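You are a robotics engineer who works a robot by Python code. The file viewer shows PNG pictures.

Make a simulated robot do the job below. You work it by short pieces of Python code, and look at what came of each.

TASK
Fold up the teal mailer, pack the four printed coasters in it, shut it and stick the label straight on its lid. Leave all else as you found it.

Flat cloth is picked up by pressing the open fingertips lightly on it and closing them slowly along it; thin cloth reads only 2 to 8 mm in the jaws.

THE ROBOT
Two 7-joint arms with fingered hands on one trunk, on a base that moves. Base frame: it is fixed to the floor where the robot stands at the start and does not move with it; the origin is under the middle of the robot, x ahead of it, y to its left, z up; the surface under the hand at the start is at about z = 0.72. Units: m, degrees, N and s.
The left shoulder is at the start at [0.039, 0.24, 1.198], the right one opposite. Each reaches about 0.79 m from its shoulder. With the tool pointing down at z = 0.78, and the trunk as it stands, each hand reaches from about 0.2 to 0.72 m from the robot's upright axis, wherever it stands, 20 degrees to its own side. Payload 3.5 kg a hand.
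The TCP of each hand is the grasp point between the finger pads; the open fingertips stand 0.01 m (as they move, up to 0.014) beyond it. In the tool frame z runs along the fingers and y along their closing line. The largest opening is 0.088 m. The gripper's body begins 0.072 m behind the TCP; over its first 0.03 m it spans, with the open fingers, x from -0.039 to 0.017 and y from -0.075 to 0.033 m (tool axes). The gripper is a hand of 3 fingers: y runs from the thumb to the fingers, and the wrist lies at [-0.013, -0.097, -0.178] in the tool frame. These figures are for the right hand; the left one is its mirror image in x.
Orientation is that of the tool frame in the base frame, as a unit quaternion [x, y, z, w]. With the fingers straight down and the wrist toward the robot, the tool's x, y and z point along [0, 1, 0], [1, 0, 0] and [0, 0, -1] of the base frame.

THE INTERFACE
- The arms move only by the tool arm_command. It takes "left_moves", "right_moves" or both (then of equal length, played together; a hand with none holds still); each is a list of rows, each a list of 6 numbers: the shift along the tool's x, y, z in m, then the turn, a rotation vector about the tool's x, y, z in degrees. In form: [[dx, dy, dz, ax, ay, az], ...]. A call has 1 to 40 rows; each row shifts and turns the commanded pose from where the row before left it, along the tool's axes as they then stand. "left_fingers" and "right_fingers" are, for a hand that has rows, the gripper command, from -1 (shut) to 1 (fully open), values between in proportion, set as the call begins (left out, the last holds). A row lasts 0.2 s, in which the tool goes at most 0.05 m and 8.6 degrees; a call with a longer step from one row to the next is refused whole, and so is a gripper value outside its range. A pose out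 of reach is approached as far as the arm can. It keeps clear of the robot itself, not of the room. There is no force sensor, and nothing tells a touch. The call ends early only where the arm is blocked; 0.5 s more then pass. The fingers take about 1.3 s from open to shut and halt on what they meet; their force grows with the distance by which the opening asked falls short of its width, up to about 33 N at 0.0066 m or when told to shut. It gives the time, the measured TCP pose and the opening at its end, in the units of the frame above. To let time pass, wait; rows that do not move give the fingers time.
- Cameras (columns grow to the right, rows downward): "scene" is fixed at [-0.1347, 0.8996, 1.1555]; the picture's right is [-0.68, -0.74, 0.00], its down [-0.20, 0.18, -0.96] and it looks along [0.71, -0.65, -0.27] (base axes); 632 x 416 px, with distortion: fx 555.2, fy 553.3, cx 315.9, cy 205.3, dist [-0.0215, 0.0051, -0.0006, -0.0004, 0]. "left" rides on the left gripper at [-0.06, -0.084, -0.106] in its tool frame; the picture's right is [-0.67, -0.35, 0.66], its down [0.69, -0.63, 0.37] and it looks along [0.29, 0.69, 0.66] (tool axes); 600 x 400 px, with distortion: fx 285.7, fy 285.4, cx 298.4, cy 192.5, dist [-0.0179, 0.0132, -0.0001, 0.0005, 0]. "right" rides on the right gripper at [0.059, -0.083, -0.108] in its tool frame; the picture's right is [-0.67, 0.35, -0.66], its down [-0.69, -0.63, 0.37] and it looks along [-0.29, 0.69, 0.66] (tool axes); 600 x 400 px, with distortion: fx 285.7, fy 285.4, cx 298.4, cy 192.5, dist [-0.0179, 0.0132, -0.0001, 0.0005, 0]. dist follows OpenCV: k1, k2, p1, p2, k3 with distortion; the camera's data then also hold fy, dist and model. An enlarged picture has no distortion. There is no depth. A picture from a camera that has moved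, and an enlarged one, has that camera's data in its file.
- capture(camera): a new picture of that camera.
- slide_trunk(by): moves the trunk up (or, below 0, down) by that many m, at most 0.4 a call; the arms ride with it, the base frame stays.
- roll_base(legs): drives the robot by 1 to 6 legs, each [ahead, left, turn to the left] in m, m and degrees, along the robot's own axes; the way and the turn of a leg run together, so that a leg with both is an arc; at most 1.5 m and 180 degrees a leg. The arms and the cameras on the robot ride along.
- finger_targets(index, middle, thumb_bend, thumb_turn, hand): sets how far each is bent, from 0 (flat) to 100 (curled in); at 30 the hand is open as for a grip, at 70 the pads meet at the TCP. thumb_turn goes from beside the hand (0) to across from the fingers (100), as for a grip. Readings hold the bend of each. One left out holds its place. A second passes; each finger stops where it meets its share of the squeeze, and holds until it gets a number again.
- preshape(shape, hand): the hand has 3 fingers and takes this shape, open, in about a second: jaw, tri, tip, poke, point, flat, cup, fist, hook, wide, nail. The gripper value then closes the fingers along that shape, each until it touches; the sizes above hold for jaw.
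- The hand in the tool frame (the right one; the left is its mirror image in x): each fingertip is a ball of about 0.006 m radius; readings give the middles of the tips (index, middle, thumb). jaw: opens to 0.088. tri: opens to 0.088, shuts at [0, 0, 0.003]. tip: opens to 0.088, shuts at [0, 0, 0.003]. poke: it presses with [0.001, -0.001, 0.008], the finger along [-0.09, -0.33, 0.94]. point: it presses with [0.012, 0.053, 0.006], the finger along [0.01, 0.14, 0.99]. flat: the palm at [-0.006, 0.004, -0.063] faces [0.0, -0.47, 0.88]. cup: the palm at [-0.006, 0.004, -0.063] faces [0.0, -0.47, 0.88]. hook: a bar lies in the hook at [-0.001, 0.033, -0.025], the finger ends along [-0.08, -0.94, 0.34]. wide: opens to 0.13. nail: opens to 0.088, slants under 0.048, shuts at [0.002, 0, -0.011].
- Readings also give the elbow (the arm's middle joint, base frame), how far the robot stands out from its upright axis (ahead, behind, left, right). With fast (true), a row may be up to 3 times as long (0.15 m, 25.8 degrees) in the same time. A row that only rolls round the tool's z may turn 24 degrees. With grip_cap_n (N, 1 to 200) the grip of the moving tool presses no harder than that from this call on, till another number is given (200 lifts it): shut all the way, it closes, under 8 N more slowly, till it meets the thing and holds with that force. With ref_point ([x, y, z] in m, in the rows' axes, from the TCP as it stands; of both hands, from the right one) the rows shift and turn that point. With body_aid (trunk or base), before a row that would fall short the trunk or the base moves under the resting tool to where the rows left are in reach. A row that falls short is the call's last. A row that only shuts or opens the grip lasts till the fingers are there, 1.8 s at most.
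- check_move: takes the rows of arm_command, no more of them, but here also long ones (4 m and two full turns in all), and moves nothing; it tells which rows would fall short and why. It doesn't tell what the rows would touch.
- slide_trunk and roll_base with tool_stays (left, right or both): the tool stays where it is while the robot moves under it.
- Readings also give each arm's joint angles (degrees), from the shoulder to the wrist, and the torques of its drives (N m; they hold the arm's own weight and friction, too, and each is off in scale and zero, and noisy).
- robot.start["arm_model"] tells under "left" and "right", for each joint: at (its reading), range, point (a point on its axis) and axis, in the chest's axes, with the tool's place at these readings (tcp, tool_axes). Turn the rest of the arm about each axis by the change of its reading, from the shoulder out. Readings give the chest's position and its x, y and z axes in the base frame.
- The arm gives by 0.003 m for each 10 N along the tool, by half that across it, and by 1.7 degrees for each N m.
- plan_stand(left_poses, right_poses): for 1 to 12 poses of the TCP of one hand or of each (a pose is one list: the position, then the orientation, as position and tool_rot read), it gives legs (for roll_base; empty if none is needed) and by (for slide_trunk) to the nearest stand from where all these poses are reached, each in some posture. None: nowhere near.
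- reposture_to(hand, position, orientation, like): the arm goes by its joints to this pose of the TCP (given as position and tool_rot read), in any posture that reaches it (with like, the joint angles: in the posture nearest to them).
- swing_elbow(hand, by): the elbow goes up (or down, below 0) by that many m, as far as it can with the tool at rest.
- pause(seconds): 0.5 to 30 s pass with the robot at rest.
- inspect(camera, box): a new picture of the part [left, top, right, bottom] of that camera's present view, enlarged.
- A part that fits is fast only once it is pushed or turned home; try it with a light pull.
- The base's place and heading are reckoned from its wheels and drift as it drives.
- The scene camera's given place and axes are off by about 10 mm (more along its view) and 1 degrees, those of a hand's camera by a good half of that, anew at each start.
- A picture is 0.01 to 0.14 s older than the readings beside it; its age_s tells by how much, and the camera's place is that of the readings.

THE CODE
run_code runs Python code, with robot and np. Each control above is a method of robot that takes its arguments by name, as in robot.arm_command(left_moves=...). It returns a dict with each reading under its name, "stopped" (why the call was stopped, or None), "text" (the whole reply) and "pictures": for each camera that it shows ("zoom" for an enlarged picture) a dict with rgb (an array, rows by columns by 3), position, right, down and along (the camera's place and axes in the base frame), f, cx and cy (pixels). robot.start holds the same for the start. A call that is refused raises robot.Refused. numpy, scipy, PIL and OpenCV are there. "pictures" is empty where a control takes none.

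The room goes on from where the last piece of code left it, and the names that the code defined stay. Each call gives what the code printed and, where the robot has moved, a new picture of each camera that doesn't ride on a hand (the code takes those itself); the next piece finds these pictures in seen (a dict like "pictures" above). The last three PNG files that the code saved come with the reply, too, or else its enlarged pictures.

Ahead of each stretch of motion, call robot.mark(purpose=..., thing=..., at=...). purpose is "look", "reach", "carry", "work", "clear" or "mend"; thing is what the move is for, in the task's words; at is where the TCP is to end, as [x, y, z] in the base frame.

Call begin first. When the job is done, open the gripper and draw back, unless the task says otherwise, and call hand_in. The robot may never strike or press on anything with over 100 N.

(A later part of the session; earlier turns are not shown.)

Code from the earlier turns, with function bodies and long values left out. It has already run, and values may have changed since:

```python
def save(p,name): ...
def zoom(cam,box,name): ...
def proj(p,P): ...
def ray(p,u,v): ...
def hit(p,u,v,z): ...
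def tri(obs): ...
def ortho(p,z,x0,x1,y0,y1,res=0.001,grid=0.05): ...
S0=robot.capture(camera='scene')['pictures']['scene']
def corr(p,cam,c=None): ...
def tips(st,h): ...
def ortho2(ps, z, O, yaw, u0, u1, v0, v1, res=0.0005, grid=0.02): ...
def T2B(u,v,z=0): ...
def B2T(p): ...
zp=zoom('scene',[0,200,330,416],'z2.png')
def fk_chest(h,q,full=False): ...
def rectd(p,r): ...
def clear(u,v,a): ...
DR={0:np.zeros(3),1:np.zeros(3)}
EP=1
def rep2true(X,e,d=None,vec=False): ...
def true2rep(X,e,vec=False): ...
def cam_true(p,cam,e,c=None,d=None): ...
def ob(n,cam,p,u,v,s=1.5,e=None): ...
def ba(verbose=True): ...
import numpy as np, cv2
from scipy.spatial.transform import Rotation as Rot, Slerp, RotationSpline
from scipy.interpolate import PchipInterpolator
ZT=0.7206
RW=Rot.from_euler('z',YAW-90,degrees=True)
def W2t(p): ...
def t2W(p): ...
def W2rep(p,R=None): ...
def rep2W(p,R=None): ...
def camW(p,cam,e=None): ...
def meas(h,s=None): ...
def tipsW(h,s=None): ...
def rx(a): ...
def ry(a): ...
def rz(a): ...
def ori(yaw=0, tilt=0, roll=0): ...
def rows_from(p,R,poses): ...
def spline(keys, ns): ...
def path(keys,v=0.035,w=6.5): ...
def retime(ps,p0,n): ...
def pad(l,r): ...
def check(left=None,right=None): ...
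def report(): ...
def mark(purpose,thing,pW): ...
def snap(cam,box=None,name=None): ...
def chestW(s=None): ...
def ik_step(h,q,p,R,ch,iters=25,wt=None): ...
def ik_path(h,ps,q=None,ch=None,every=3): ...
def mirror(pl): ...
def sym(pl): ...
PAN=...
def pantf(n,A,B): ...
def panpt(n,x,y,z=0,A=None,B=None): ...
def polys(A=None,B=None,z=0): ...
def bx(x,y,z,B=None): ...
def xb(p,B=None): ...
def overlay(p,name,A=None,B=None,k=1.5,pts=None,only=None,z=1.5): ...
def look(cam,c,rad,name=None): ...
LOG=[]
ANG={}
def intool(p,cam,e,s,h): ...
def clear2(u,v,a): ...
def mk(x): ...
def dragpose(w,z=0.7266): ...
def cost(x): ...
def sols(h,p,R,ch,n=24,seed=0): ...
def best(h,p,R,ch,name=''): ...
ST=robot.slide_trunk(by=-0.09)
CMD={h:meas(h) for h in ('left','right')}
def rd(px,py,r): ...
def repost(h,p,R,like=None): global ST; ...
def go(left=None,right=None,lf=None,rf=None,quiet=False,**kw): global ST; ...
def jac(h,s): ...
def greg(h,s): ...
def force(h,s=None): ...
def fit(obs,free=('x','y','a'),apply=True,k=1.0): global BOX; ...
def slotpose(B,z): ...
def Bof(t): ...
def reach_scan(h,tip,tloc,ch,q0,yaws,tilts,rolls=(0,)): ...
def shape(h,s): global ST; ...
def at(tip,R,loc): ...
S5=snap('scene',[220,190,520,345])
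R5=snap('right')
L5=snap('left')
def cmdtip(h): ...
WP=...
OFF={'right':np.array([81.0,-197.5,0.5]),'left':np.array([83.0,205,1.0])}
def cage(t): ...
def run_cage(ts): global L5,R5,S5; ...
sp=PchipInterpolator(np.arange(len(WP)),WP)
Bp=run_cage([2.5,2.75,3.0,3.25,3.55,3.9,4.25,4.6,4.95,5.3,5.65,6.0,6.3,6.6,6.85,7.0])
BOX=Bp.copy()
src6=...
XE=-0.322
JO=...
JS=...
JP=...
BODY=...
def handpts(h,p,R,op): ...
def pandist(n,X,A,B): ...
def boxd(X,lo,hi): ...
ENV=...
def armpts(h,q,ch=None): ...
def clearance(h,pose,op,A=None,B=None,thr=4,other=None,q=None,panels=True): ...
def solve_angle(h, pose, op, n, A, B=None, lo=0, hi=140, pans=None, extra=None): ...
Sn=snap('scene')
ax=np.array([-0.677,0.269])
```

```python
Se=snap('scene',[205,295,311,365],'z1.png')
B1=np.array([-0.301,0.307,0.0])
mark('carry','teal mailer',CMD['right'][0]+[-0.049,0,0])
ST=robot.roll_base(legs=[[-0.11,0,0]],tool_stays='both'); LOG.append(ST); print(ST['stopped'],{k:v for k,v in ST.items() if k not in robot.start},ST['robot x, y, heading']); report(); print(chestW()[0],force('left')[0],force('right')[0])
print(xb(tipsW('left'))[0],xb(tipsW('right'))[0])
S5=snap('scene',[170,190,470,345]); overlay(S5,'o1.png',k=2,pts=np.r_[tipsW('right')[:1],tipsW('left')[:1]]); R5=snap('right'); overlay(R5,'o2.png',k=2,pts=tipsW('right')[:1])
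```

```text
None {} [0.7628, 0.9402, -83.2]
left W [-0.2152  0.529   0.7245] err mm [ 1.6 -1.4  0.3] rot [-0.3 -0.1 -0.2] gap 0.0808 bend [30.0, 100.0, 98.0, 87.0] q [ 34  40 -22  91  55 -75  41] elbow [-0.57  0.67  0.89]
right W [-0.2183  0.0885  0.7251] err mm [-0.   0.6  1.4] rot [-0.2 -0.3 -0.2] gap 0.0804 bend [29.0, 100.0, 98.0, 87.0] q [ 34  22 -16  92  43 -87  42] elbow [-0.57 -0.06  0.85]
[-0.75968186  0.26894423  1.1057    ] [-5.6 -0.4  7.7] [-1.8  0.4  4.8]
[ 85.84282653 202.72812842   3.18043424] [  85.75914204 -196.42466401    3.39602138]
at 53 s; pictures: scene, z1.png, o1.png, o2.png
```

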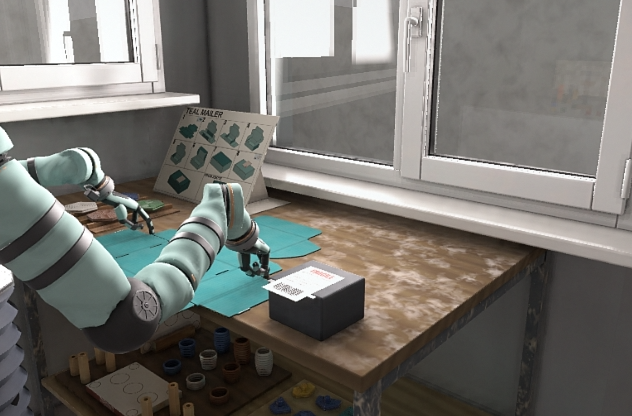

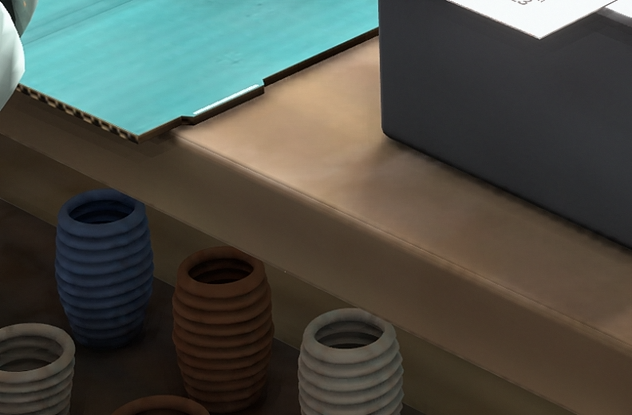

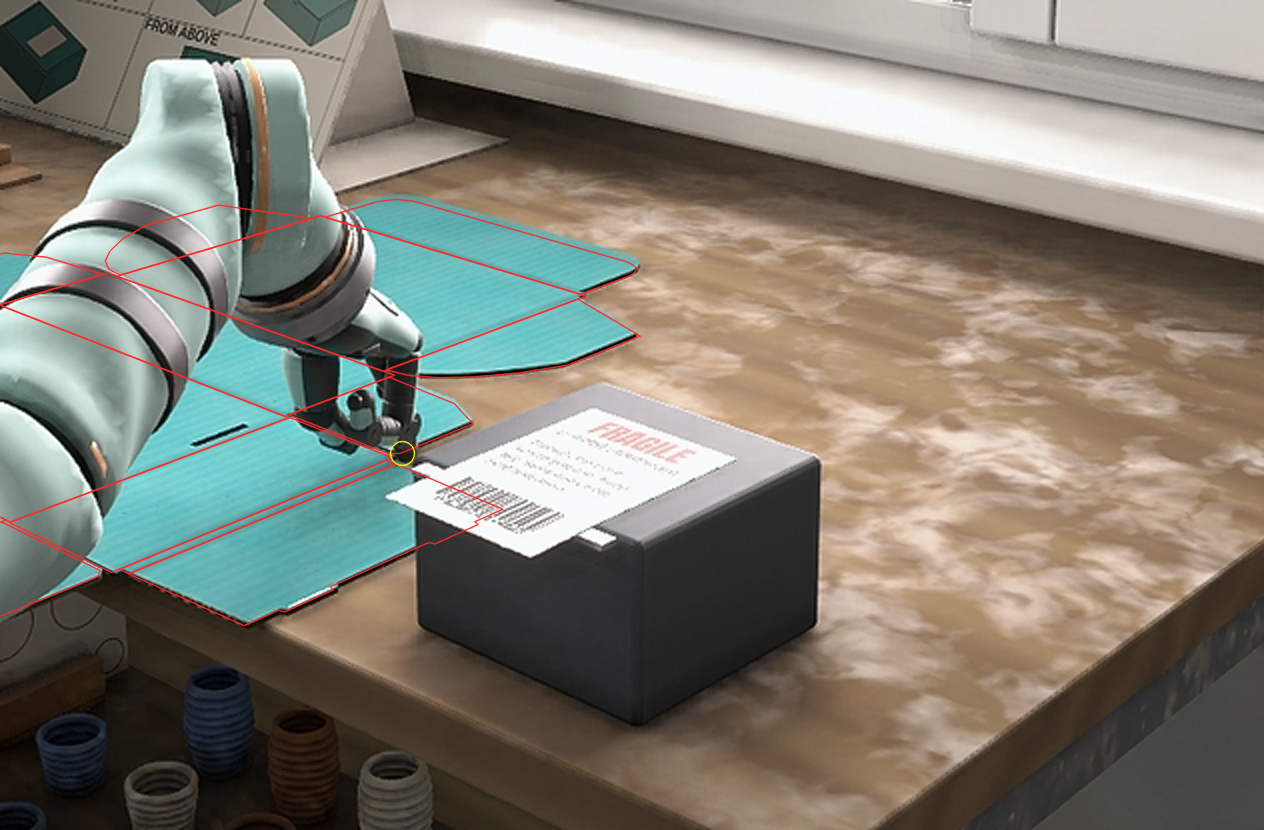

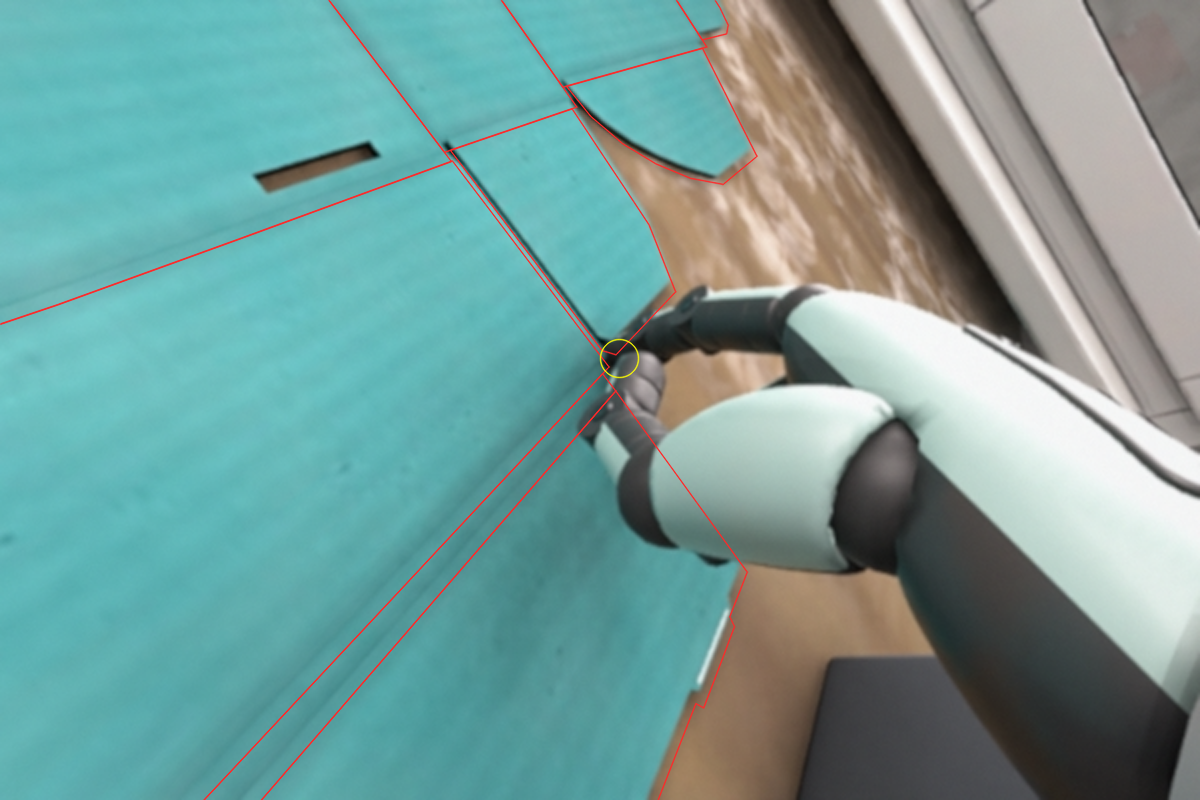

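```python
print([np.round(hit(Se,u,v,ZT),4) for u,v in [(185,136),(400,238),(600,338)]],[np.round(hit(Se,u,v,ZT-0.003),4) for u,v in [(185,146),(400,249),(600,350)]])
src7=r'''
def shift_drift(dW,dyaw=0):
    # the robot really stands dW (W frame) from where it is reckoned
    keep={h:W2rep(*CMD[h]) for h in CMD}
    DR[EP][:2]+=RW.apply(np.r_[dW,0])[:2]; DR[EP][2]+=np.radians(dyaw)
    for h in CMD: CMD[h]=rep2W(*keep[h])
'''
exec(src7)
_,Ba=fit([(S5,'inR',(-73.5,-274,1.5),(247,624)),(S5,'wingR',(279,-176,1.5),(638,334)),(S5,'base',(42,-117,1.5),(219,435))],k=2,apply=False)
_,Bb=fit([(R5,'base',(42,-117,1.5),(317,167)),(R5,'earBR',(134,-195,1.5),(669,286)),(R5,'wingR',(279,-176,1.5),(749,150)),(R5,'inR',(73.5,-274,1.5),(737,566))],k=2,apply=False)
print(Ba,Bb)
```

```text
[array([-0.316 ,  0.0261,  0.7206]), array([-0.316 , -0.0616,  0.7206]), array([-0.3178, -0.1359,  0.7206])] [array([-0.3163,  0.0259,  0.7176]), array([-0.3164, -0.0619,  0.7176]), array([-0.3183, -0.1364,  0.7176])]
{'x': -252.3, 'y': 307.5, 'a': 0.1} res mm [[-0.1, -0.2], [-0.1, -0.0], [0.2, 0.3]]
{'x': -254.2, 'y': 309.8, 'a': 0.0} res mm [[-1.2, 0.3], [-0.2, -0.6], [1.5, -0.3], [1.1, -0.2]]
[-0.25233972  0.30751063  0.09831972] [-0.25420417  0.30976985  0.00917675]
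at 53 s; pictures: none, as the robot has not moved
```

```python
shift_drift([0,-0.0023]); XE=-0.3175; ENV['table'][0][0]=XE; BOX=np.array([-0.2525,0.3075,0.1])
B1=np.array([-0.2925,0.3075,0.0])
cl,cr=CMD['left'],CMD['right']
dl=B1[0]-BOX[0]-0.0015
lp=[(cl[0]+[dl*f,0,0],cl[1]) for f in (0.15,0.5,0.85,1.0)]; rp=[(cr[0]+[dl*f,0,0],cr[1]) for f in (0.15,0.5,0.85,1.0)]
mark('carry','teal mailer',rp[-1][0])
go(left=lp,right=rp,quiet=True); BOX=B1.copy()
cl,cr=CMD['left'],CMD['right']
RH=ori(-12,1.0); hL=(bx(-20,55,55),RH)
RS=ori(50,5); FL=np.array([0.0,0.088,-0.016]); hR=at(bx(150,-222,52),RS,FL)
lp=path([cl,(cl[0]+[0.003,0.002,0.02],cl[1]),hL],v=[0.012,0.03]); rp=path([cr,(cr[0]+[0.003,-0.002,0.02],cr[1]),hR],v=[0.012,0.03],w=7)
check(left=lp,right=rp); q=ik_path('right',rp); print(clearance('right',hR,'point',q=q)); ik_path('left',lp)
mark('reach','teal mailer back wall',hR[0])
go(left=lp,right=rp)
shape('right','flat'); shape('left','jaw')
print(ST['right_fingertips'],ST['right_bend'])
S5=snap('scene',[120,170,420,368]); overlay(S5,'o1.png',k=2,pts=np.r_[tipsW('right'),tipsW('left')]); R5=snap('right'); overlay(R5,'o2.png',k=2,pts=tipsW('right')); L5=snap('left'); overlay(L5,'o3.png',k=2,pts=np.r_[tipsW('right'),tipsW('left')])
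```

```text
every row is in reach
left fingertips at the last pose, as now bent (base frame): [[0.901, 0.424, 0.779], [0.925, 0.482, 0.826], [0.899, 0.451, 0.802]]
right fingertips at the last pose, as now bent (base frame): [[0.641, 0.299, 0.755], [0.578, 0.318, 0.798], [0.619, 0.319, 0.774]]
0 [ 29  22 -16 103  44 -93  46] err 0.000 elbow [-0.59 -0.07  0.84] wrist [-0.35  0.06  0.92]
3 [ 30  24 -15 102  48 -93  43] err 0.000 elbow [-0.59 -0.07  0.84] wrist [-0.34  0.05  0.93]
6 [ 32  29 -14  97  57 -84  27] err 0.000 elbow [-0.58 -0.1   0.86] wrist [-0.32  0.01  0.93]
9 [ 36  35 -12  84  78 -76  -6] err 0.000 elbow [-0.56 -0.12  0.89] wrist [-0.28 -0.05  0.92]
10 [ 39  35 -12  77  87 -78 -19] err 0.000 elbow [-0.54 -0.12  0.9 ] wrist [-0.26 -0.07  0.92]

0 [ 28  43 -20 102  55 -79  45] err 0.000 elbow [-0.6   0.69  0.89] wrist [-0.34  0.56  0.92]
3 [ 29  43 -20 106  57 -84  50] err 0.000 elbow [-0.59  0.69  0.89] wrist [-0.35  0.54  0.94]
6 [ 31  36 -26 114  52 -95  62] err 0.000 elbow [-0.58  0.66  0.87] wrist [-0.38  0.47  0.95]
8 [  33   27  -34  117   45 -104   71] err 0.000 elbow [-0.57  0.61  0.85] wrist [-0.41  0.4   0.95]
left W [-0.3122  0.3613  0.7785] err mm [ 0.3 -1.2  2.9] rot [-0.4 -0.3 -0.3] gap 0.0002 bend [29.0, 100.0, 98.0, 87.0] q [  32   26  -34  118   45 -104   72] elbow [-0.57  0.61  0.85]
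right W [-0.1971  0.0191  0.7499] err mm [ 0.8 -0.3  0.9] rot [ 0.1 -0.3 -0.1] gap 0.0806 bend [29.0, 100.0, 98.0, 87.0] q [ 39  36 -11  78  87 -78 -19] elbow [-0.55 -0.12  0.9 ]
right flat None [[0.0084, 0.0784, -0.017], [-0.0089, 0.0822, -0.009], [0.0348, 0.0467, -0.0403]] [4.0, 6.0, 34.0, 24.0] 0.0806
left jaw None [[-0.0049, 0.0482, 0.0036], [0.0094, 0.046, 0.0043], [-0.0027, -0.0452, 0.0027]] [31.0, 34.0, 33.0, 96.0] 0.0815
[[0.0097, 0.0803, -0.0204], [-0.0079, 0.0892, -0.0149], [0.0363, 0.0471, -0.0399]] [1.0, 0.0, 24.0, 0.0]
at 59 s; pictures: scene, o1.png, o2.png, o3.png
```

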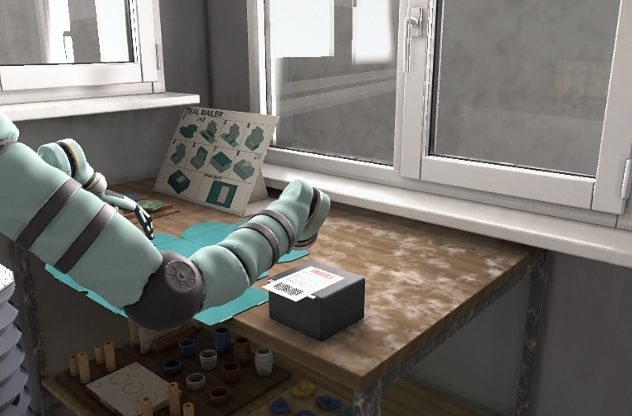

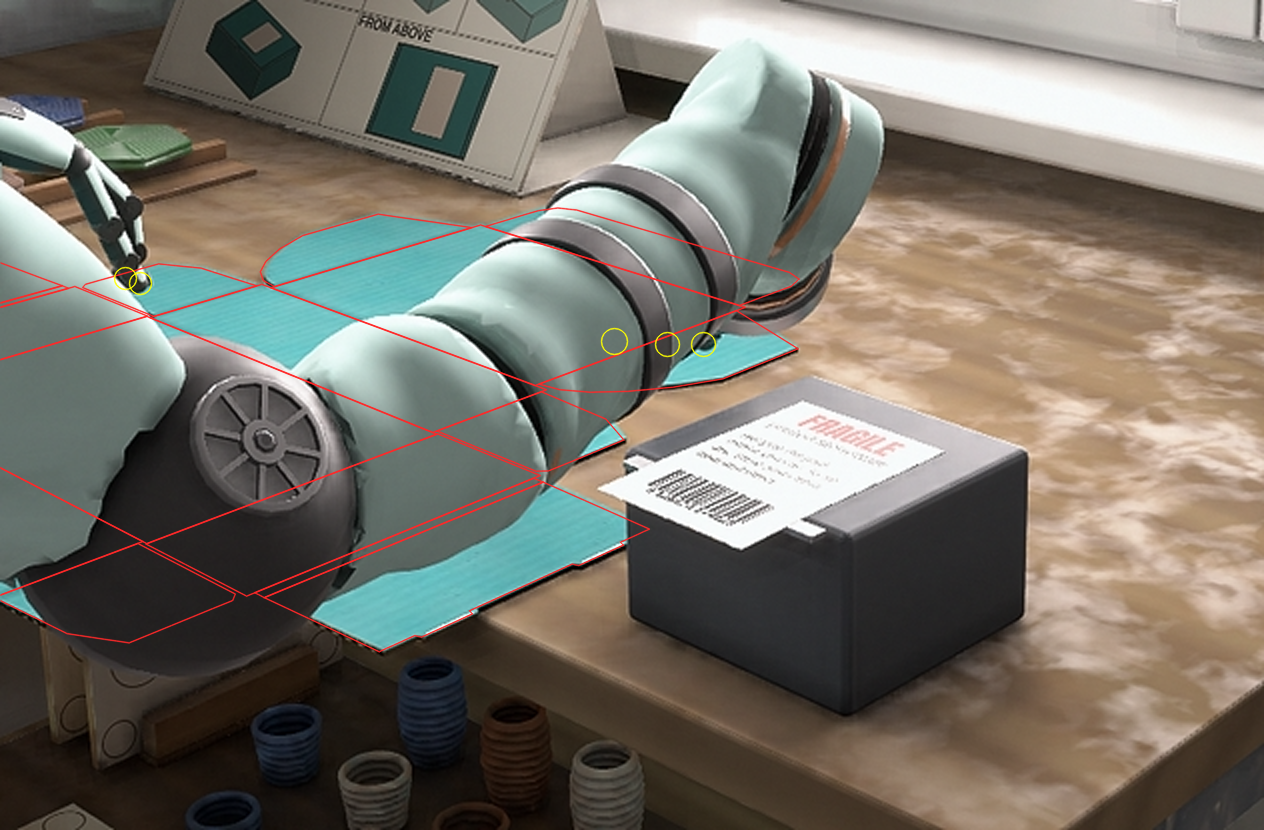

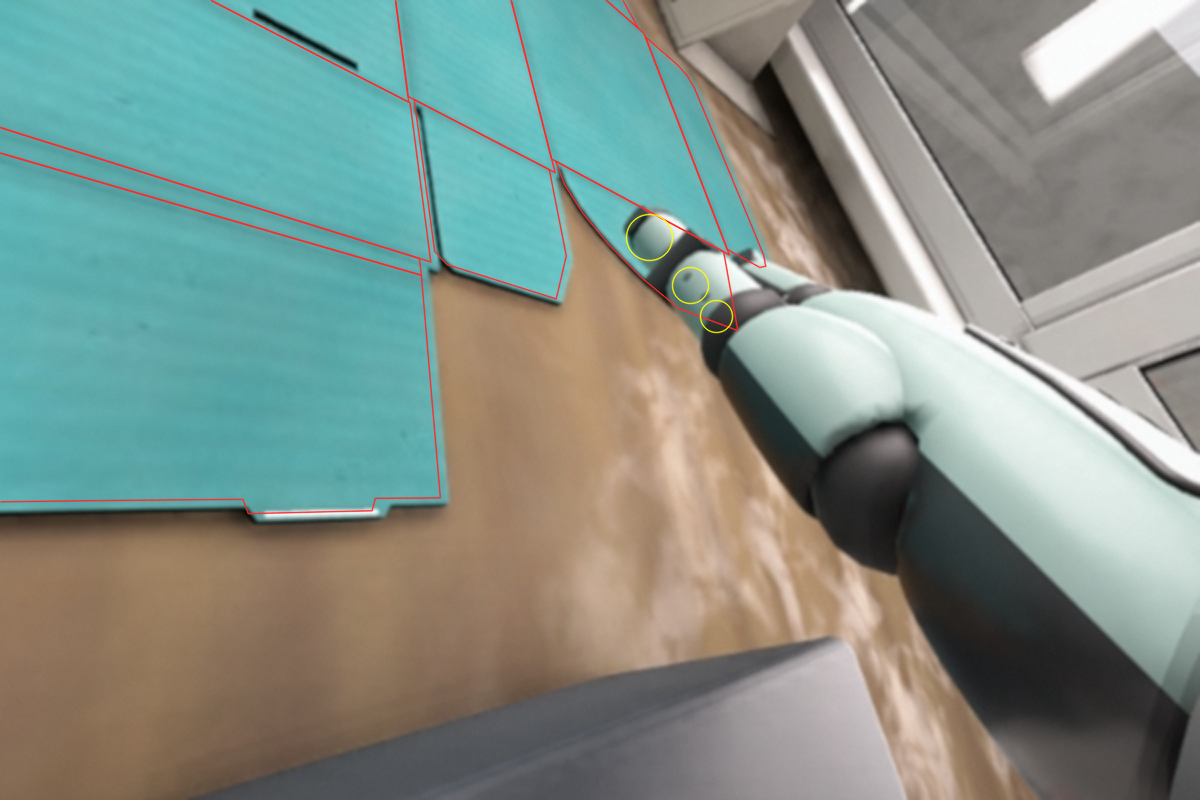

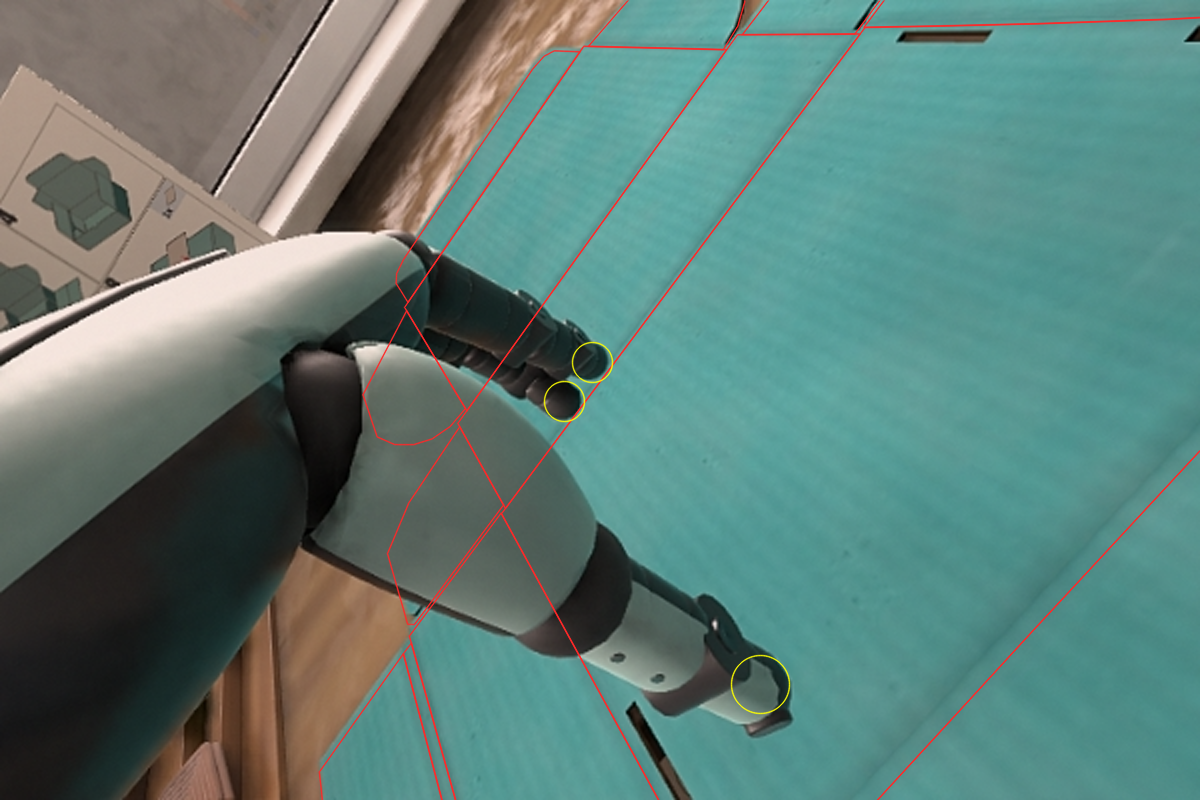

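```python
CMD={h:meas(h) for h in CMD}
fit([(S5,'inR',(-73.5,-274,1.5),(381,651)),(S5,'wingR',(279,-176,1.5),(797,349)),(R5,'inR',(73.5,-274,1.5),(448,502)),(R5,'earBR',(134,-195,1.5),(561,300)),(R5,'base',(42,-117,1.5),(306,39)),(L5,'base',(42,-117,1.5),(944,37))],k=2)
JF={'t':[(36,47,-40,6),(33,33,-50,7),(25,8,-62,9),(18,-8,-73,13),(12,-20,-82,13)],'i':[(9.7,80.3,-20.4,6),(10,70,-29,6.5),(10,53,-43,7),(10,25,-67,8)],'m':[(-8,89,-15,6),(-8,76,-25,6.5),(-9,57,-41,7),(-9,25,-67,8)]}
FL=np.array([-0.008,0.089,-0.015]); TL=np.array([0.0003,-0.05,0.001])
EDGE=np.array([XE,0.3,ZT])
base_pose=at(bx(-68,66,8.0),ori(-12,3.0),TL)
def rock(pose,a): return (EDGE+ry(-a).apply(pose[0]-EDGE),ry(-a)*pose[1])
lp=path([CMD['left'],(base_pose[0]+[0,0,0.008],base_pose[1])],v=0.018)+[base_pose]+[rock(base_pose,a) for a in (3,7,11,15,18,20)]
check(left=lp); ik_path('left',lp)
mark('work','teal mailer back wall',lp[-1][0])
go(left=lp); print(xb(tipsW('left')),force('left')[0])
S5=snap('scene',[120,170,420,368]); overlay(S5,'o1.png',k=2,pts=np.r_[tipsW('right'),tipsW('left')]); R5=snap('right'); overlay(R5,'o2.png',k=2,pts=tipsW('right')); L5=snap('left'); overlay(L5,'o3.png',k=2,pts=np.r_[tipsW('right'),tipsW('left')])
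```

```text
{'x': -291.9, 'y': 306.4, 'a': 0.2} res mm [[1.3, -0.0], [1.3, -0.7], [-0.7, -0.4], [-1.0, 0.3], [-0.8, -0.3], [-0.4, 0.4]]
every row is in reach
left fingertips at the last pose, as now bent (base frame): [[0.907, 0.434, 0.748], [0.92, 0.433, 0.748], [0.92, 0.522, 0.713]]
0 [  32   27  -34  117   42 -100   70] err 0.000 elbow [-0.58  0.61  0.85] wrist [-0.41  0.4   0.94]
3 [ 29  28 -38 113  35 -91  68] err 0.000 elbow [-0.59  0.61  0.85] wrist [-0.41  0.4   0.9 ]
6 [ 25  30 -42 116  17 -81  70] err 0.000 elbow [-0.61  0.62  0.84] wrist [-0.45  0.4   0.88]
9 [ 22  31 -45 117   1 -73  73] err 0.000 elbow [-0.63  0.63  0.84] wrist [-0.47  0.4   0.86]
left W [-0.3146  0.3605  0.7336] err mm [ 1.1 -1.  -0. ] rot [ 0.2  0.4 -0. ] gap 0.0811 bend [31.0, 30.0, 36.0, 98.0] q [ 22  30 -45 117   2 -74  73] elbow [-0.63  0.63  0.84]
right W [-0.1976  0.0196  0.7501] err mm [-0.1  0.1  0.1] rot [0. 0. 0.] gap 0.0806 bend [1.0, 0.0, 70.0, 0.0] q [ 39  36 -11  78  87 -78 -18] elbow [-0.55 -0.12  0.9 ]
[[ 21.28728976  39.14246207  27.42117782]
 [ 25.62068001  52.79612504  30.06110519]
 [-67.935718    65.47458294  -6.97059877]] [-8.3  1.6  6.8]
at 63 s; pictures: scene, o1.png, o2.png, o3.png
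```

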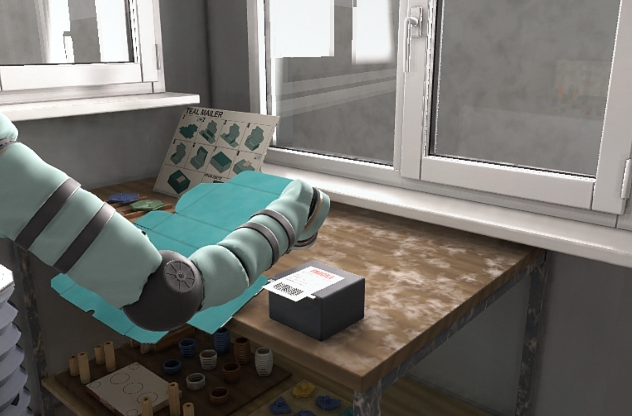

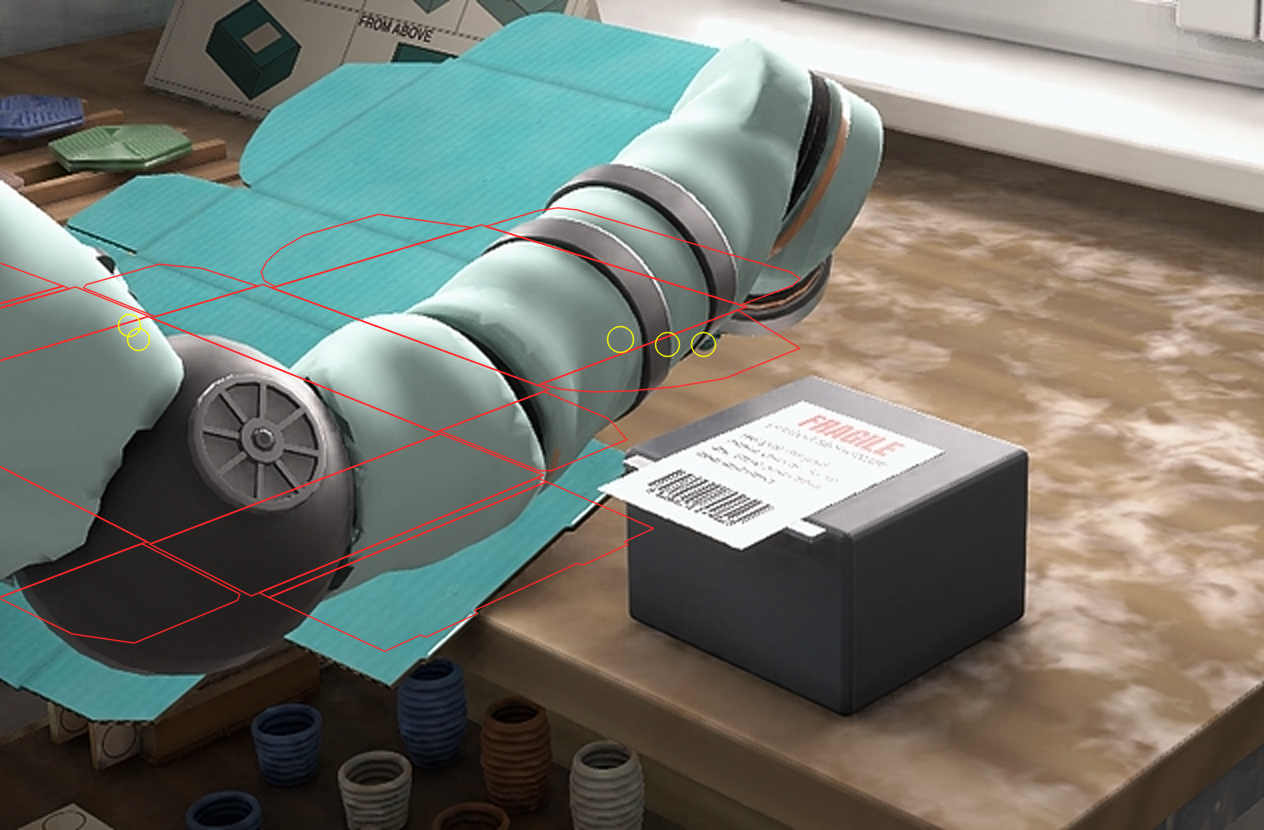

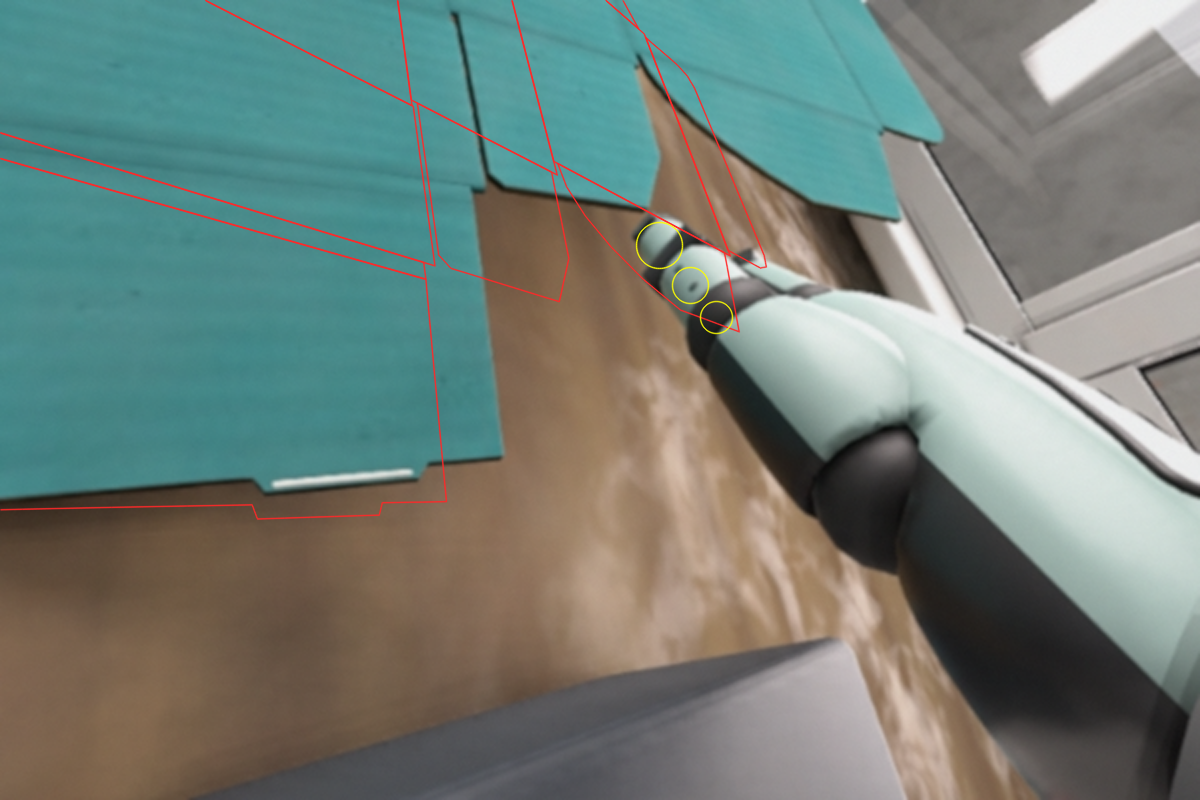

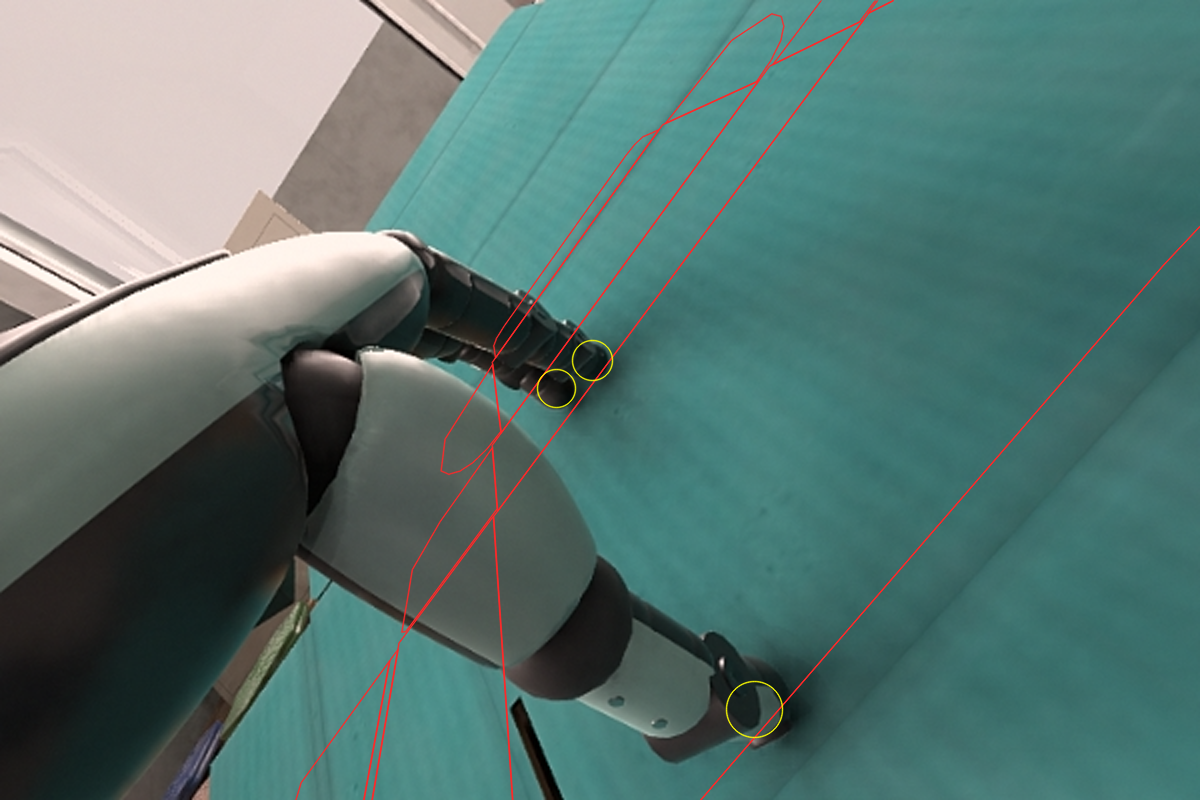

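```python
src8=r'''
def pantf(n,A,B):
    par,pt,ax,_=PAN[n]
    if par is None:
        R,t=rz(B[2]),np.array([B[0],B[1],ZT+0.0015]); a=A.get('pitch',0)
        if a: E=np.array([XE,0,ZT]); R,t=ry(-a)*R,E+ry(-a).apply(t-E)
        return R,t
    R,t=pantf(par,A,B); pt=np.r_[pt,0]/1000; Ri=Rot.from_rotvec(np.r_[ax,0]*np.radians(A.get(n,0)))
    return R*Ri,t+R.apply(pt-Ri.apply(pt))
'''
exec(src8); ANG['pitch']=18
fit([(S5,'inR',(-73.5,-274,1.5),(389,682)),(S5,'wingL',(279,176,1.5),(345,64)),(S5,'lid',(307,107,1.5),(448,61)),(S5,'earBL',(134,195,1.5),(145,176)),(S5,'earFR',(-134,-195,1.5),(152,718)),
 (R5,'inR',(73.5,-274,1.5),(503,456)),(R5,'earBR',(134,-195,1.5),(651,206)),(R5,'wingR',(279,-176,1.5),(900,217)),(R5,'lid',(307,-111.5,1.5),(884,129))],free=('x','y','a','pitch','back','lid','front'),k=2)
print(ST['right_fingertips'],xb(tipsW('right')))
for n,x,y in [('earBR',134,-195),('back',152,-111),('wingR',200,-166),('lid',220,-111),('wingR',279,-176),('tuck',367,-90)]: print(n,np.round(xb(panpt(n,x,y,-1.5))))
overlay(S5,'o1.png',k=2); overlay(R5,'o2.png',k=2)
```

```text
{'x': -290.4, 'y': 307.0, 'a': 0.2, 'pitch': 19.0, 'back': 2.1, 'lid': -2.9, 'front': -0.9} res mm [[0.8, 0.1], [1.3, -1.2], [4.0, -1.8], [-4.6, 1.2], [1.0, -0.5], [-0.2, -0.4], [-1.9, 0.2], [0.6, 0.3], [-1.7, -0.4]]
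[[0.0097, 0.0803, -0.0204], [-0.0079, 0.0892, -0.0149], [0.0332, 0.0481, -0.04]] [[ 135.0329423  -221.82128604   57.17782916]
 [ 154.52283132 -226.06770559   52.55915545]
 [  95.1770958  -232.42451545   73.68034492]]
earBR [ 125. -195.   55.]
back [ 141. -111.   61.]
wingR [ 187. -166.   76.]
lid [ 206. -111.   82.]
wingR [ 262. -176.  101.]
tuck [346. -90. 128.]
at 63 s; pictures: o1.png, o2.png
```

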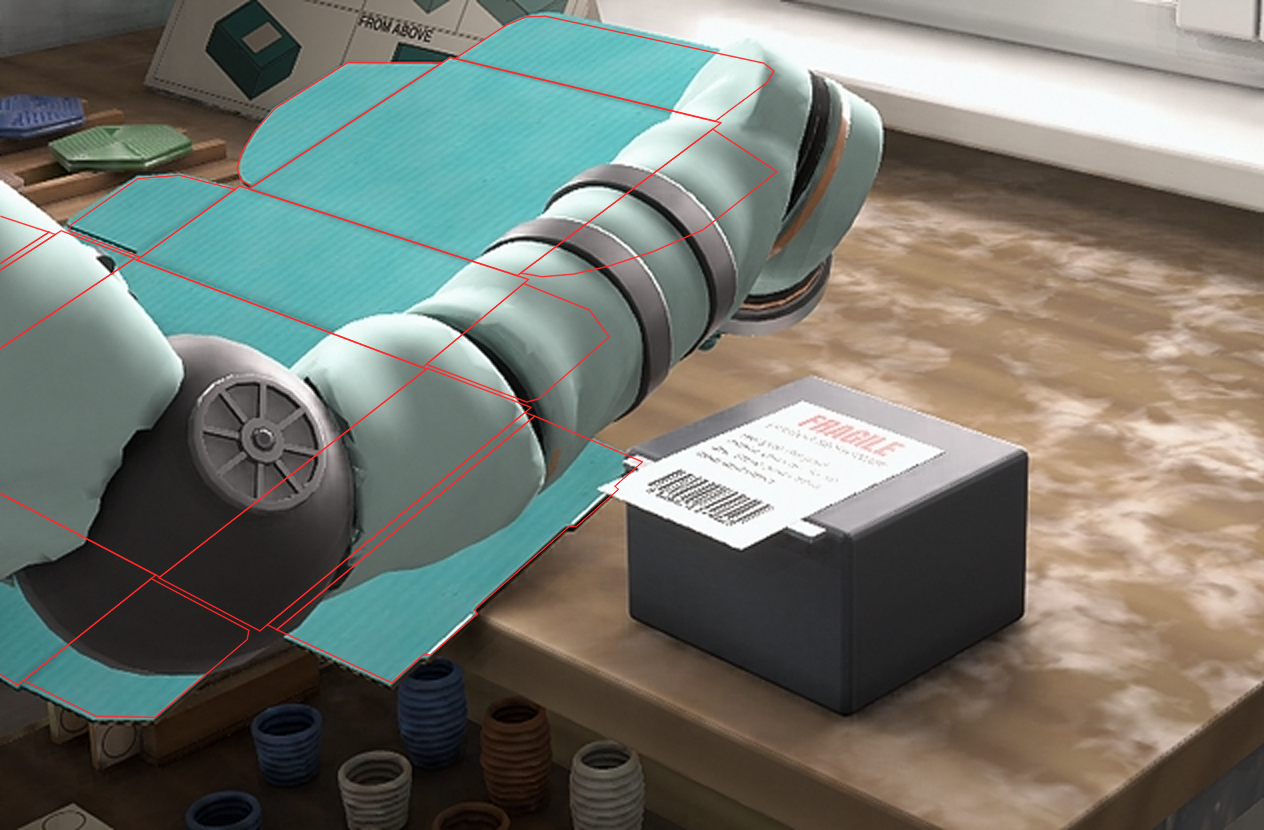

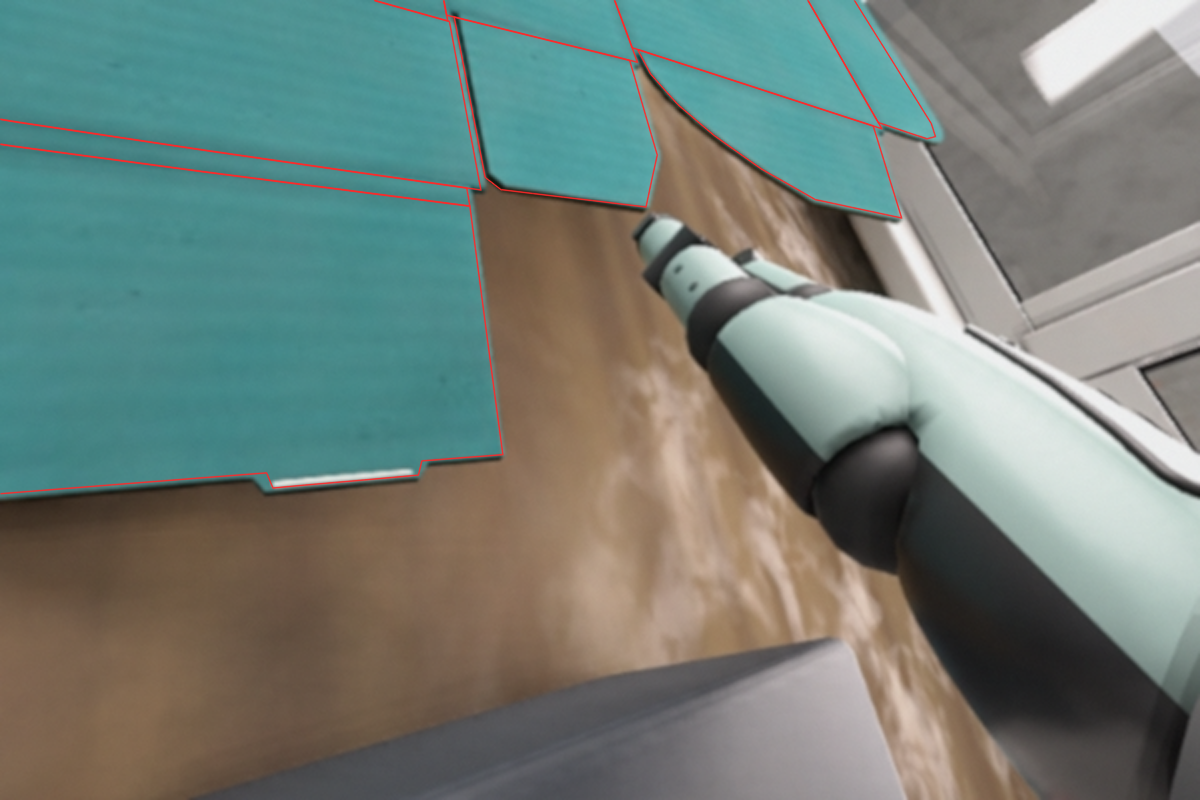

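```python
ANG.update(back=0,lid=0,front=0); BOX=np.array([-0.291,0.307,0.2]); ANG['pitch']=19.3
JF['t'][0]=(34,48,-40,6)
def wallpt(n,x,y,z,A): return panpt(n,x,y,z,A)
for yw,tl,x,y,dz in [(55,14,228,-135,-32),(60,14,230,-135,-30),(60,18,232,-135,-27),(65,16,230,-135,-28),(60,14,238,-138,-30)]:
    R=ori(yw,tl); tip=panpt('lid',x,y,dz); pose=at(tip,R,FL); q,e,_=ik_step('right',ST['right_joint angles'],*pose,chestW(),50)
    print(yw,tl,x,y,np.round(xb(tip)),'err %.3f'%e,np.round(q).astype(int),clearance('right',pose,JF,q=q,thr=8))
def sweep_pose(phi,yw,tl,rl,x,y,gap=0.0):
    A=dict(ANG,pitch=0,back=phi); R=ori(yw,tl,rl); lo,hi=-60,0
    for _ in range(12):
        m=(lo+hi)/2; pose=at(panpt('lid',x,y,m,A),R,FL); H=handpts('right',*pose,JF)
        X=np.r_[H['i'][0],H['m'][0]]; r=np.r_[H['i'][1],H['m'][1]]
        Rl,t=pantf('lid',A,BOX); Lz=Rl.inv().apply(X-t)
        ins=np.minimum(pandist('lid',np.c_[Lz[:,:2],0*r]@Rl.as_matrix().T+t,A,BOX),pandist('wingR',np.c_[Lz[:,:2],0*r]@Rl.as_matrix().T+t,A,BOX))
        top=(Lz[:,2]+np.sqrt(np.maximum(r**2-ins**2,0)))[ins<r].max()
        if top>-0.0015-gap: hi=m
        else: lo=m
    return pose,A,m
oth=handpts('left',*rock(base_pose,-4),1)
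for phi,yw,tl,rl in [(37,60,14,0),(50,68,14,0),(65,78,14,0),(80,90,12,0),(95,100,10,0),(110,108,8,0),(122,115,8,0)]:
    pose,A,m=sweep_pose(phi,yw,tl,rl,228,-138); q,e,pts=ik_step('right',q,*pose,chestW(),50)
    print(phi,round(m),'err %.3f'%e,np.round(q).astype(int),np.round(pts[3],2),clearance('right',pose,JF,A=A,q=q,thr=6,other=oth),'|',clearance('left',rock(base_pose,-4),1,A=A,thr=6))
```

```text
55 14 228 -135 [ 224. -135.   55.] err 0.000 [ 55  22 -10  48  88 -68 -42] t0-wingR:-6 i11-wingR:-7 m13-wingR:-5
60 14 230 -135 [ 225. -135.   58.] err 0.000 [ 61  21  -9  36  94 -72 -52] t0-wingR:-4 i11-wingR:-7 m13-wingR:-6
60 18 232 -135 [ 226. -135.   62.] err 0.000 [ 61  21  -6  34  97 -71 -58] t0-wingR:-4 i11-wingR:-7 m13-wingR:-5
65 16 230 -135 [ 224. -135.   60.] err 0.002 [ 72  20  -6  11 101 -74 -71] t0-wingR:-1 i11-wingR:-7 m13-wingR:-4
60 14 238 -138 [ 233. -138.   61.] err 0.000 [ 64  21  -8  30  95 -71 -55] t0-wingR:-4 i11-wingR:-7 m13-wingR:-5
37 -52 err 0.000 [ 64  20  -8  28  95 -70 -58] [-0.44 -0.02  0.96] t1-wingR:-5 i14-wingR:0 | t0-base:2 i0-base:-1 i-table:2 m0-base:-2 m-table:1
50 -51 err 0.000 [ 67  22  -7  28 100 -82 -57] [-0.44 -0.02  0.97] t0-wingR:-6 i14-wingR:-0 | t0-base:2 i0-base:-1 i-table:2 m0-base:-2 m-table:1
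65 -41 err 0.000 [ 66  25  -6  36 106 -97 -52] [-0.44 -0.04  0.97] t0-wingR:4 i13-wingR:-0 | t0-base:2 i0-base:-1 i-table:2 m0-base:-2 m-table:1
80 -29 err 0.000 [  66   27   -7   41  114 -113  -47] [-0.44 -0.04  0.98] i10-wingR:0 | t0-base:2 i0-base:-1 i-table:2 m0-base:-2 m-table:1
95 -23 err 0.000 [  64   28   -8   49  122 -125  -41] [-0.45 -0.05  0.97] i0-wingR:-0 | t0-base:2 i0-base:-1 i-table:2 m0-base:-2 m-table:1
110 -19 err 0.000 [  61   29  -11   58  130 -133  -36] [-0.46 -0.06  0.96] i0-wingR:0 | t0-base:2 i0-base:-1 i-table:2 m0-base:-2 m-table:1
122 -16 err 0.000 [  58   29  -13   62  135 -138  -36] [-0.46 -0.07  0.95] i0-wingR:-0 | t0-base:2 i0-base:-1 i-table:2 m0-base:-2 m-table:1 wrist-lid:6
at 63 s; pictures: none, as the robot has not moved
```

```python
def mind(h,pose,op,A,pans,envs,q=None):
    H=handpts(h,*pose,op)
    if q is not None: H.update(armpts(h,q))
    X=np.concatenate([v[0] for v in H.values()]); r=np.concatenate([v[1] for v in H.values()])
    return [1000*(pandist(n,X,A,BOX)-r).min() for n in pans]+[1000*(boxd(X,*ENV[n])-r).min() for n in envs]
res=[]; ch=chestW(); qn=np.array([61,21,-8,36,94,-72,-52.])
for yw in (50,60,68):
  for tl in (14,24,32):
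    for rl in (-10,5):
      for x in (215,230,245):
        for y,dz in [(-135,-32),(-135,-42),(-145,-28),(-145,-36)]:
            R=ori(yw,tl,rl); pose=at(panpt('lid',x,y,dz),R,FL)
            d=mind('right',pose,JF,ANG,['wingR','earBR','sideR','inR'],['table','disp'])
            if min(d[:2])>1 and min(d[2:])>8:
                q,e,_=ik_step('right',qn,*pose,ch,30); d2=mind('right',pose,JF,ANG,[],['disp','label'],q)
                if e<1e-3 and q[3]>18 and min(d2)>10: res.append((yw,tl,rl,x,y,dz,np.round(d+d2).astype(int).tolist(),np.round(q).astype(int).tolist()))
for r_ in res: print(r_)
```

```text
(60, 14, -10, 215, -145, -36, [6, 3, 60, 33, 41, 22, 22, 33], [52, 23, -10, 51, 87, -65, -53])
(60, 14, -10, 230, -135, -42, [1, 14, 63, 31, 41, 27, 27, 40], [57, 21, -10, 42, 87, -63, -58])
(60, 14, -10, 230, -145, -36, [2, 17, 75, 36, 46, 27, 27, 41], [56, 22, -10, 45, 88, -65, -57])
(60, 14, 5, 215, -135, -42, [4, 8, 67, 44, 36, 18, 18, 35], [62, 20, -7, 31, 96, -74, -53])
(60, 14, 5, 215, -145, -36, [3, 11, 70, 50, 41, 19, 19, 36], [60, 22, -7, 34, 97, -76, -50])
(68, 14, -10, 215, -135, -42, [9, 9, 69, 27, 36, 19, 19, 35], [62, 20, -7, 30, 95, -70, -71])
(68, 14, -10, 215, -145, -28, [2, 10, 70, 42, 49, 19, 19, 37], [59, 22, -7, 37, 95, -73, -65])
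(68, 14, -10, 215, -145, -36, [9, 11, 70, 35, 41, 17, 17, 35], [61, 21, -7, 33, 95, -72, -69])
at 63 s; pictures: none, as the robot has not moved
```

```python
RI=ori(66,14,-10)
ins=at(panpt('lid',218,-141,-35),RI,FL)
pre=at(panpt('lid',196,-188,-24),ori(60,10,-7),FL)
rp=path([CMD['right'],pre,ins],v=[0.018,0.016])
q=ST['right_joint angles']
for ps_ in rp:
    q,e,_=ik_step('right',q,*ps_,ch); print(np.round(xb(ps_[0]+ps_[1].apply(FL))),np.round(mind('right',ps_,JF,ANG,['wingR','earBR','sideR','inR'],['table','disp','label'],q)))
def touch_pose(h,op,loc,n,x,y,R,A,pans,parts='imt',lo=-70,hi=0):
    # push the hand toward panel n along its normal until the fingers first touch
    for m in np.arange(lo,hi+0.1,1.0):
        pose=at(panpt(n,x,y,m,A),R,loc); H=handpts(h,*pose,op)
        X=np.concatenate([H[k][0] for k in parts]); r=np.concatenate([H[k][1] for k in parts])
        if min((pandist(pn,X,A,BOX)-r).min() for pn in pans)<=0: break
    return pose,m
print('angle after unrock',solve_angle('right',ins,JF,'back',dict(ANG,pitch=0),pans=['wingR','lid']))
SW=[]
for phi,yw,tl,rl,x,y in [(38,68,14,-12,222,-142),(50,74,14,-16,222,-140),(65,82,14,-16,222,-136),(80,92,12,-12,220,-130),(95,102,10,-6,218,-124),(110,110,8,0,216,-120),(122,116,8,0,214,-118)]:
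    A=dict(ANG,pitch=0,back=phi); pose,m=touch_pose('right',JF,FL,'lid',x,y,ori(yw,tl,rl),A,['wingR','lid']); q,e,pts=ik_step('right',q,*pose,ch,50); SW.append((phi,pose))
    print(phi,m,np.round(xb(pose[0]+pose[1].apply(FL))),'err %.3f'%e,np.round(q).astype(int),clearance('right',pose,JF,A=A,q=q,thr=8,other=oth))
```

```text
[ 165. -217.   53.] [54. 22. 49. 44. 47. 28. 35.]
[ 175. -208.   53.] [43. 23. 51. 48. 47. 25. 31.]
[ 183. -198.   53.] [33. 15. 54. 52. 47. 20. 28.]
[ 191. -188.   53.] [25.  9. 57. 55. 47. 16. 27.]
[ 198. -177.   52.] [19.  8. 60. 59. 46. 14. 28.]
[ 204. -166.   51.] [14.  9. 63. 50. 45. 15. 31.]
[ 210. -154.   50.] [ 9. 10. 67. 41. 44. 19. 36.]
[ 215. -141.   49.] [ 4. 10. 70. 34. 43. 23. 39.]
angle after unrock 35.0
38 -40.0 [ 216. -142.   58.] err 0.000 [ 60  22  -8  37  94 -71 -67] t0-wingR:6 i11-wingR:-0 m13-wingR:5
50 -41.0 [ 203. -140.   84.] err 0.000 [ 59  24  -7  43  96 -77 -68] t0-wingR:5 i11-wingR:-1 m13-wingR:7
65 -41.0 [ 177. -136.  113.] err 0.000 [ 60  26  -7  47 102 -88 -66] t0-wingR:2 i13-wingR:-0
80 -50.0 [ 153. -130.  131.] err 0.000 [  67   26   -9   39  110 -101  -65] t0-wingR:-1
95 -39.0 [ 106. -124.  143.] err 0.000 [  67   26  -11   42  118 -117  -55] t0-wingR:-1
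110 -24.0 [  55. -120.  138.] err 0.000 [  65   27  -15   50  127 -129  -43] t0-wingR:-0 i0-wingR:5
122 -15.0 [  21. -118.  124.] err 0.000 [  61   27  -17   56  131 -133  -42] t0-wingR:2 i0-wingR:-0 m0-wingR:7
at 63 s; pictures: none, as the robot has not moved
```

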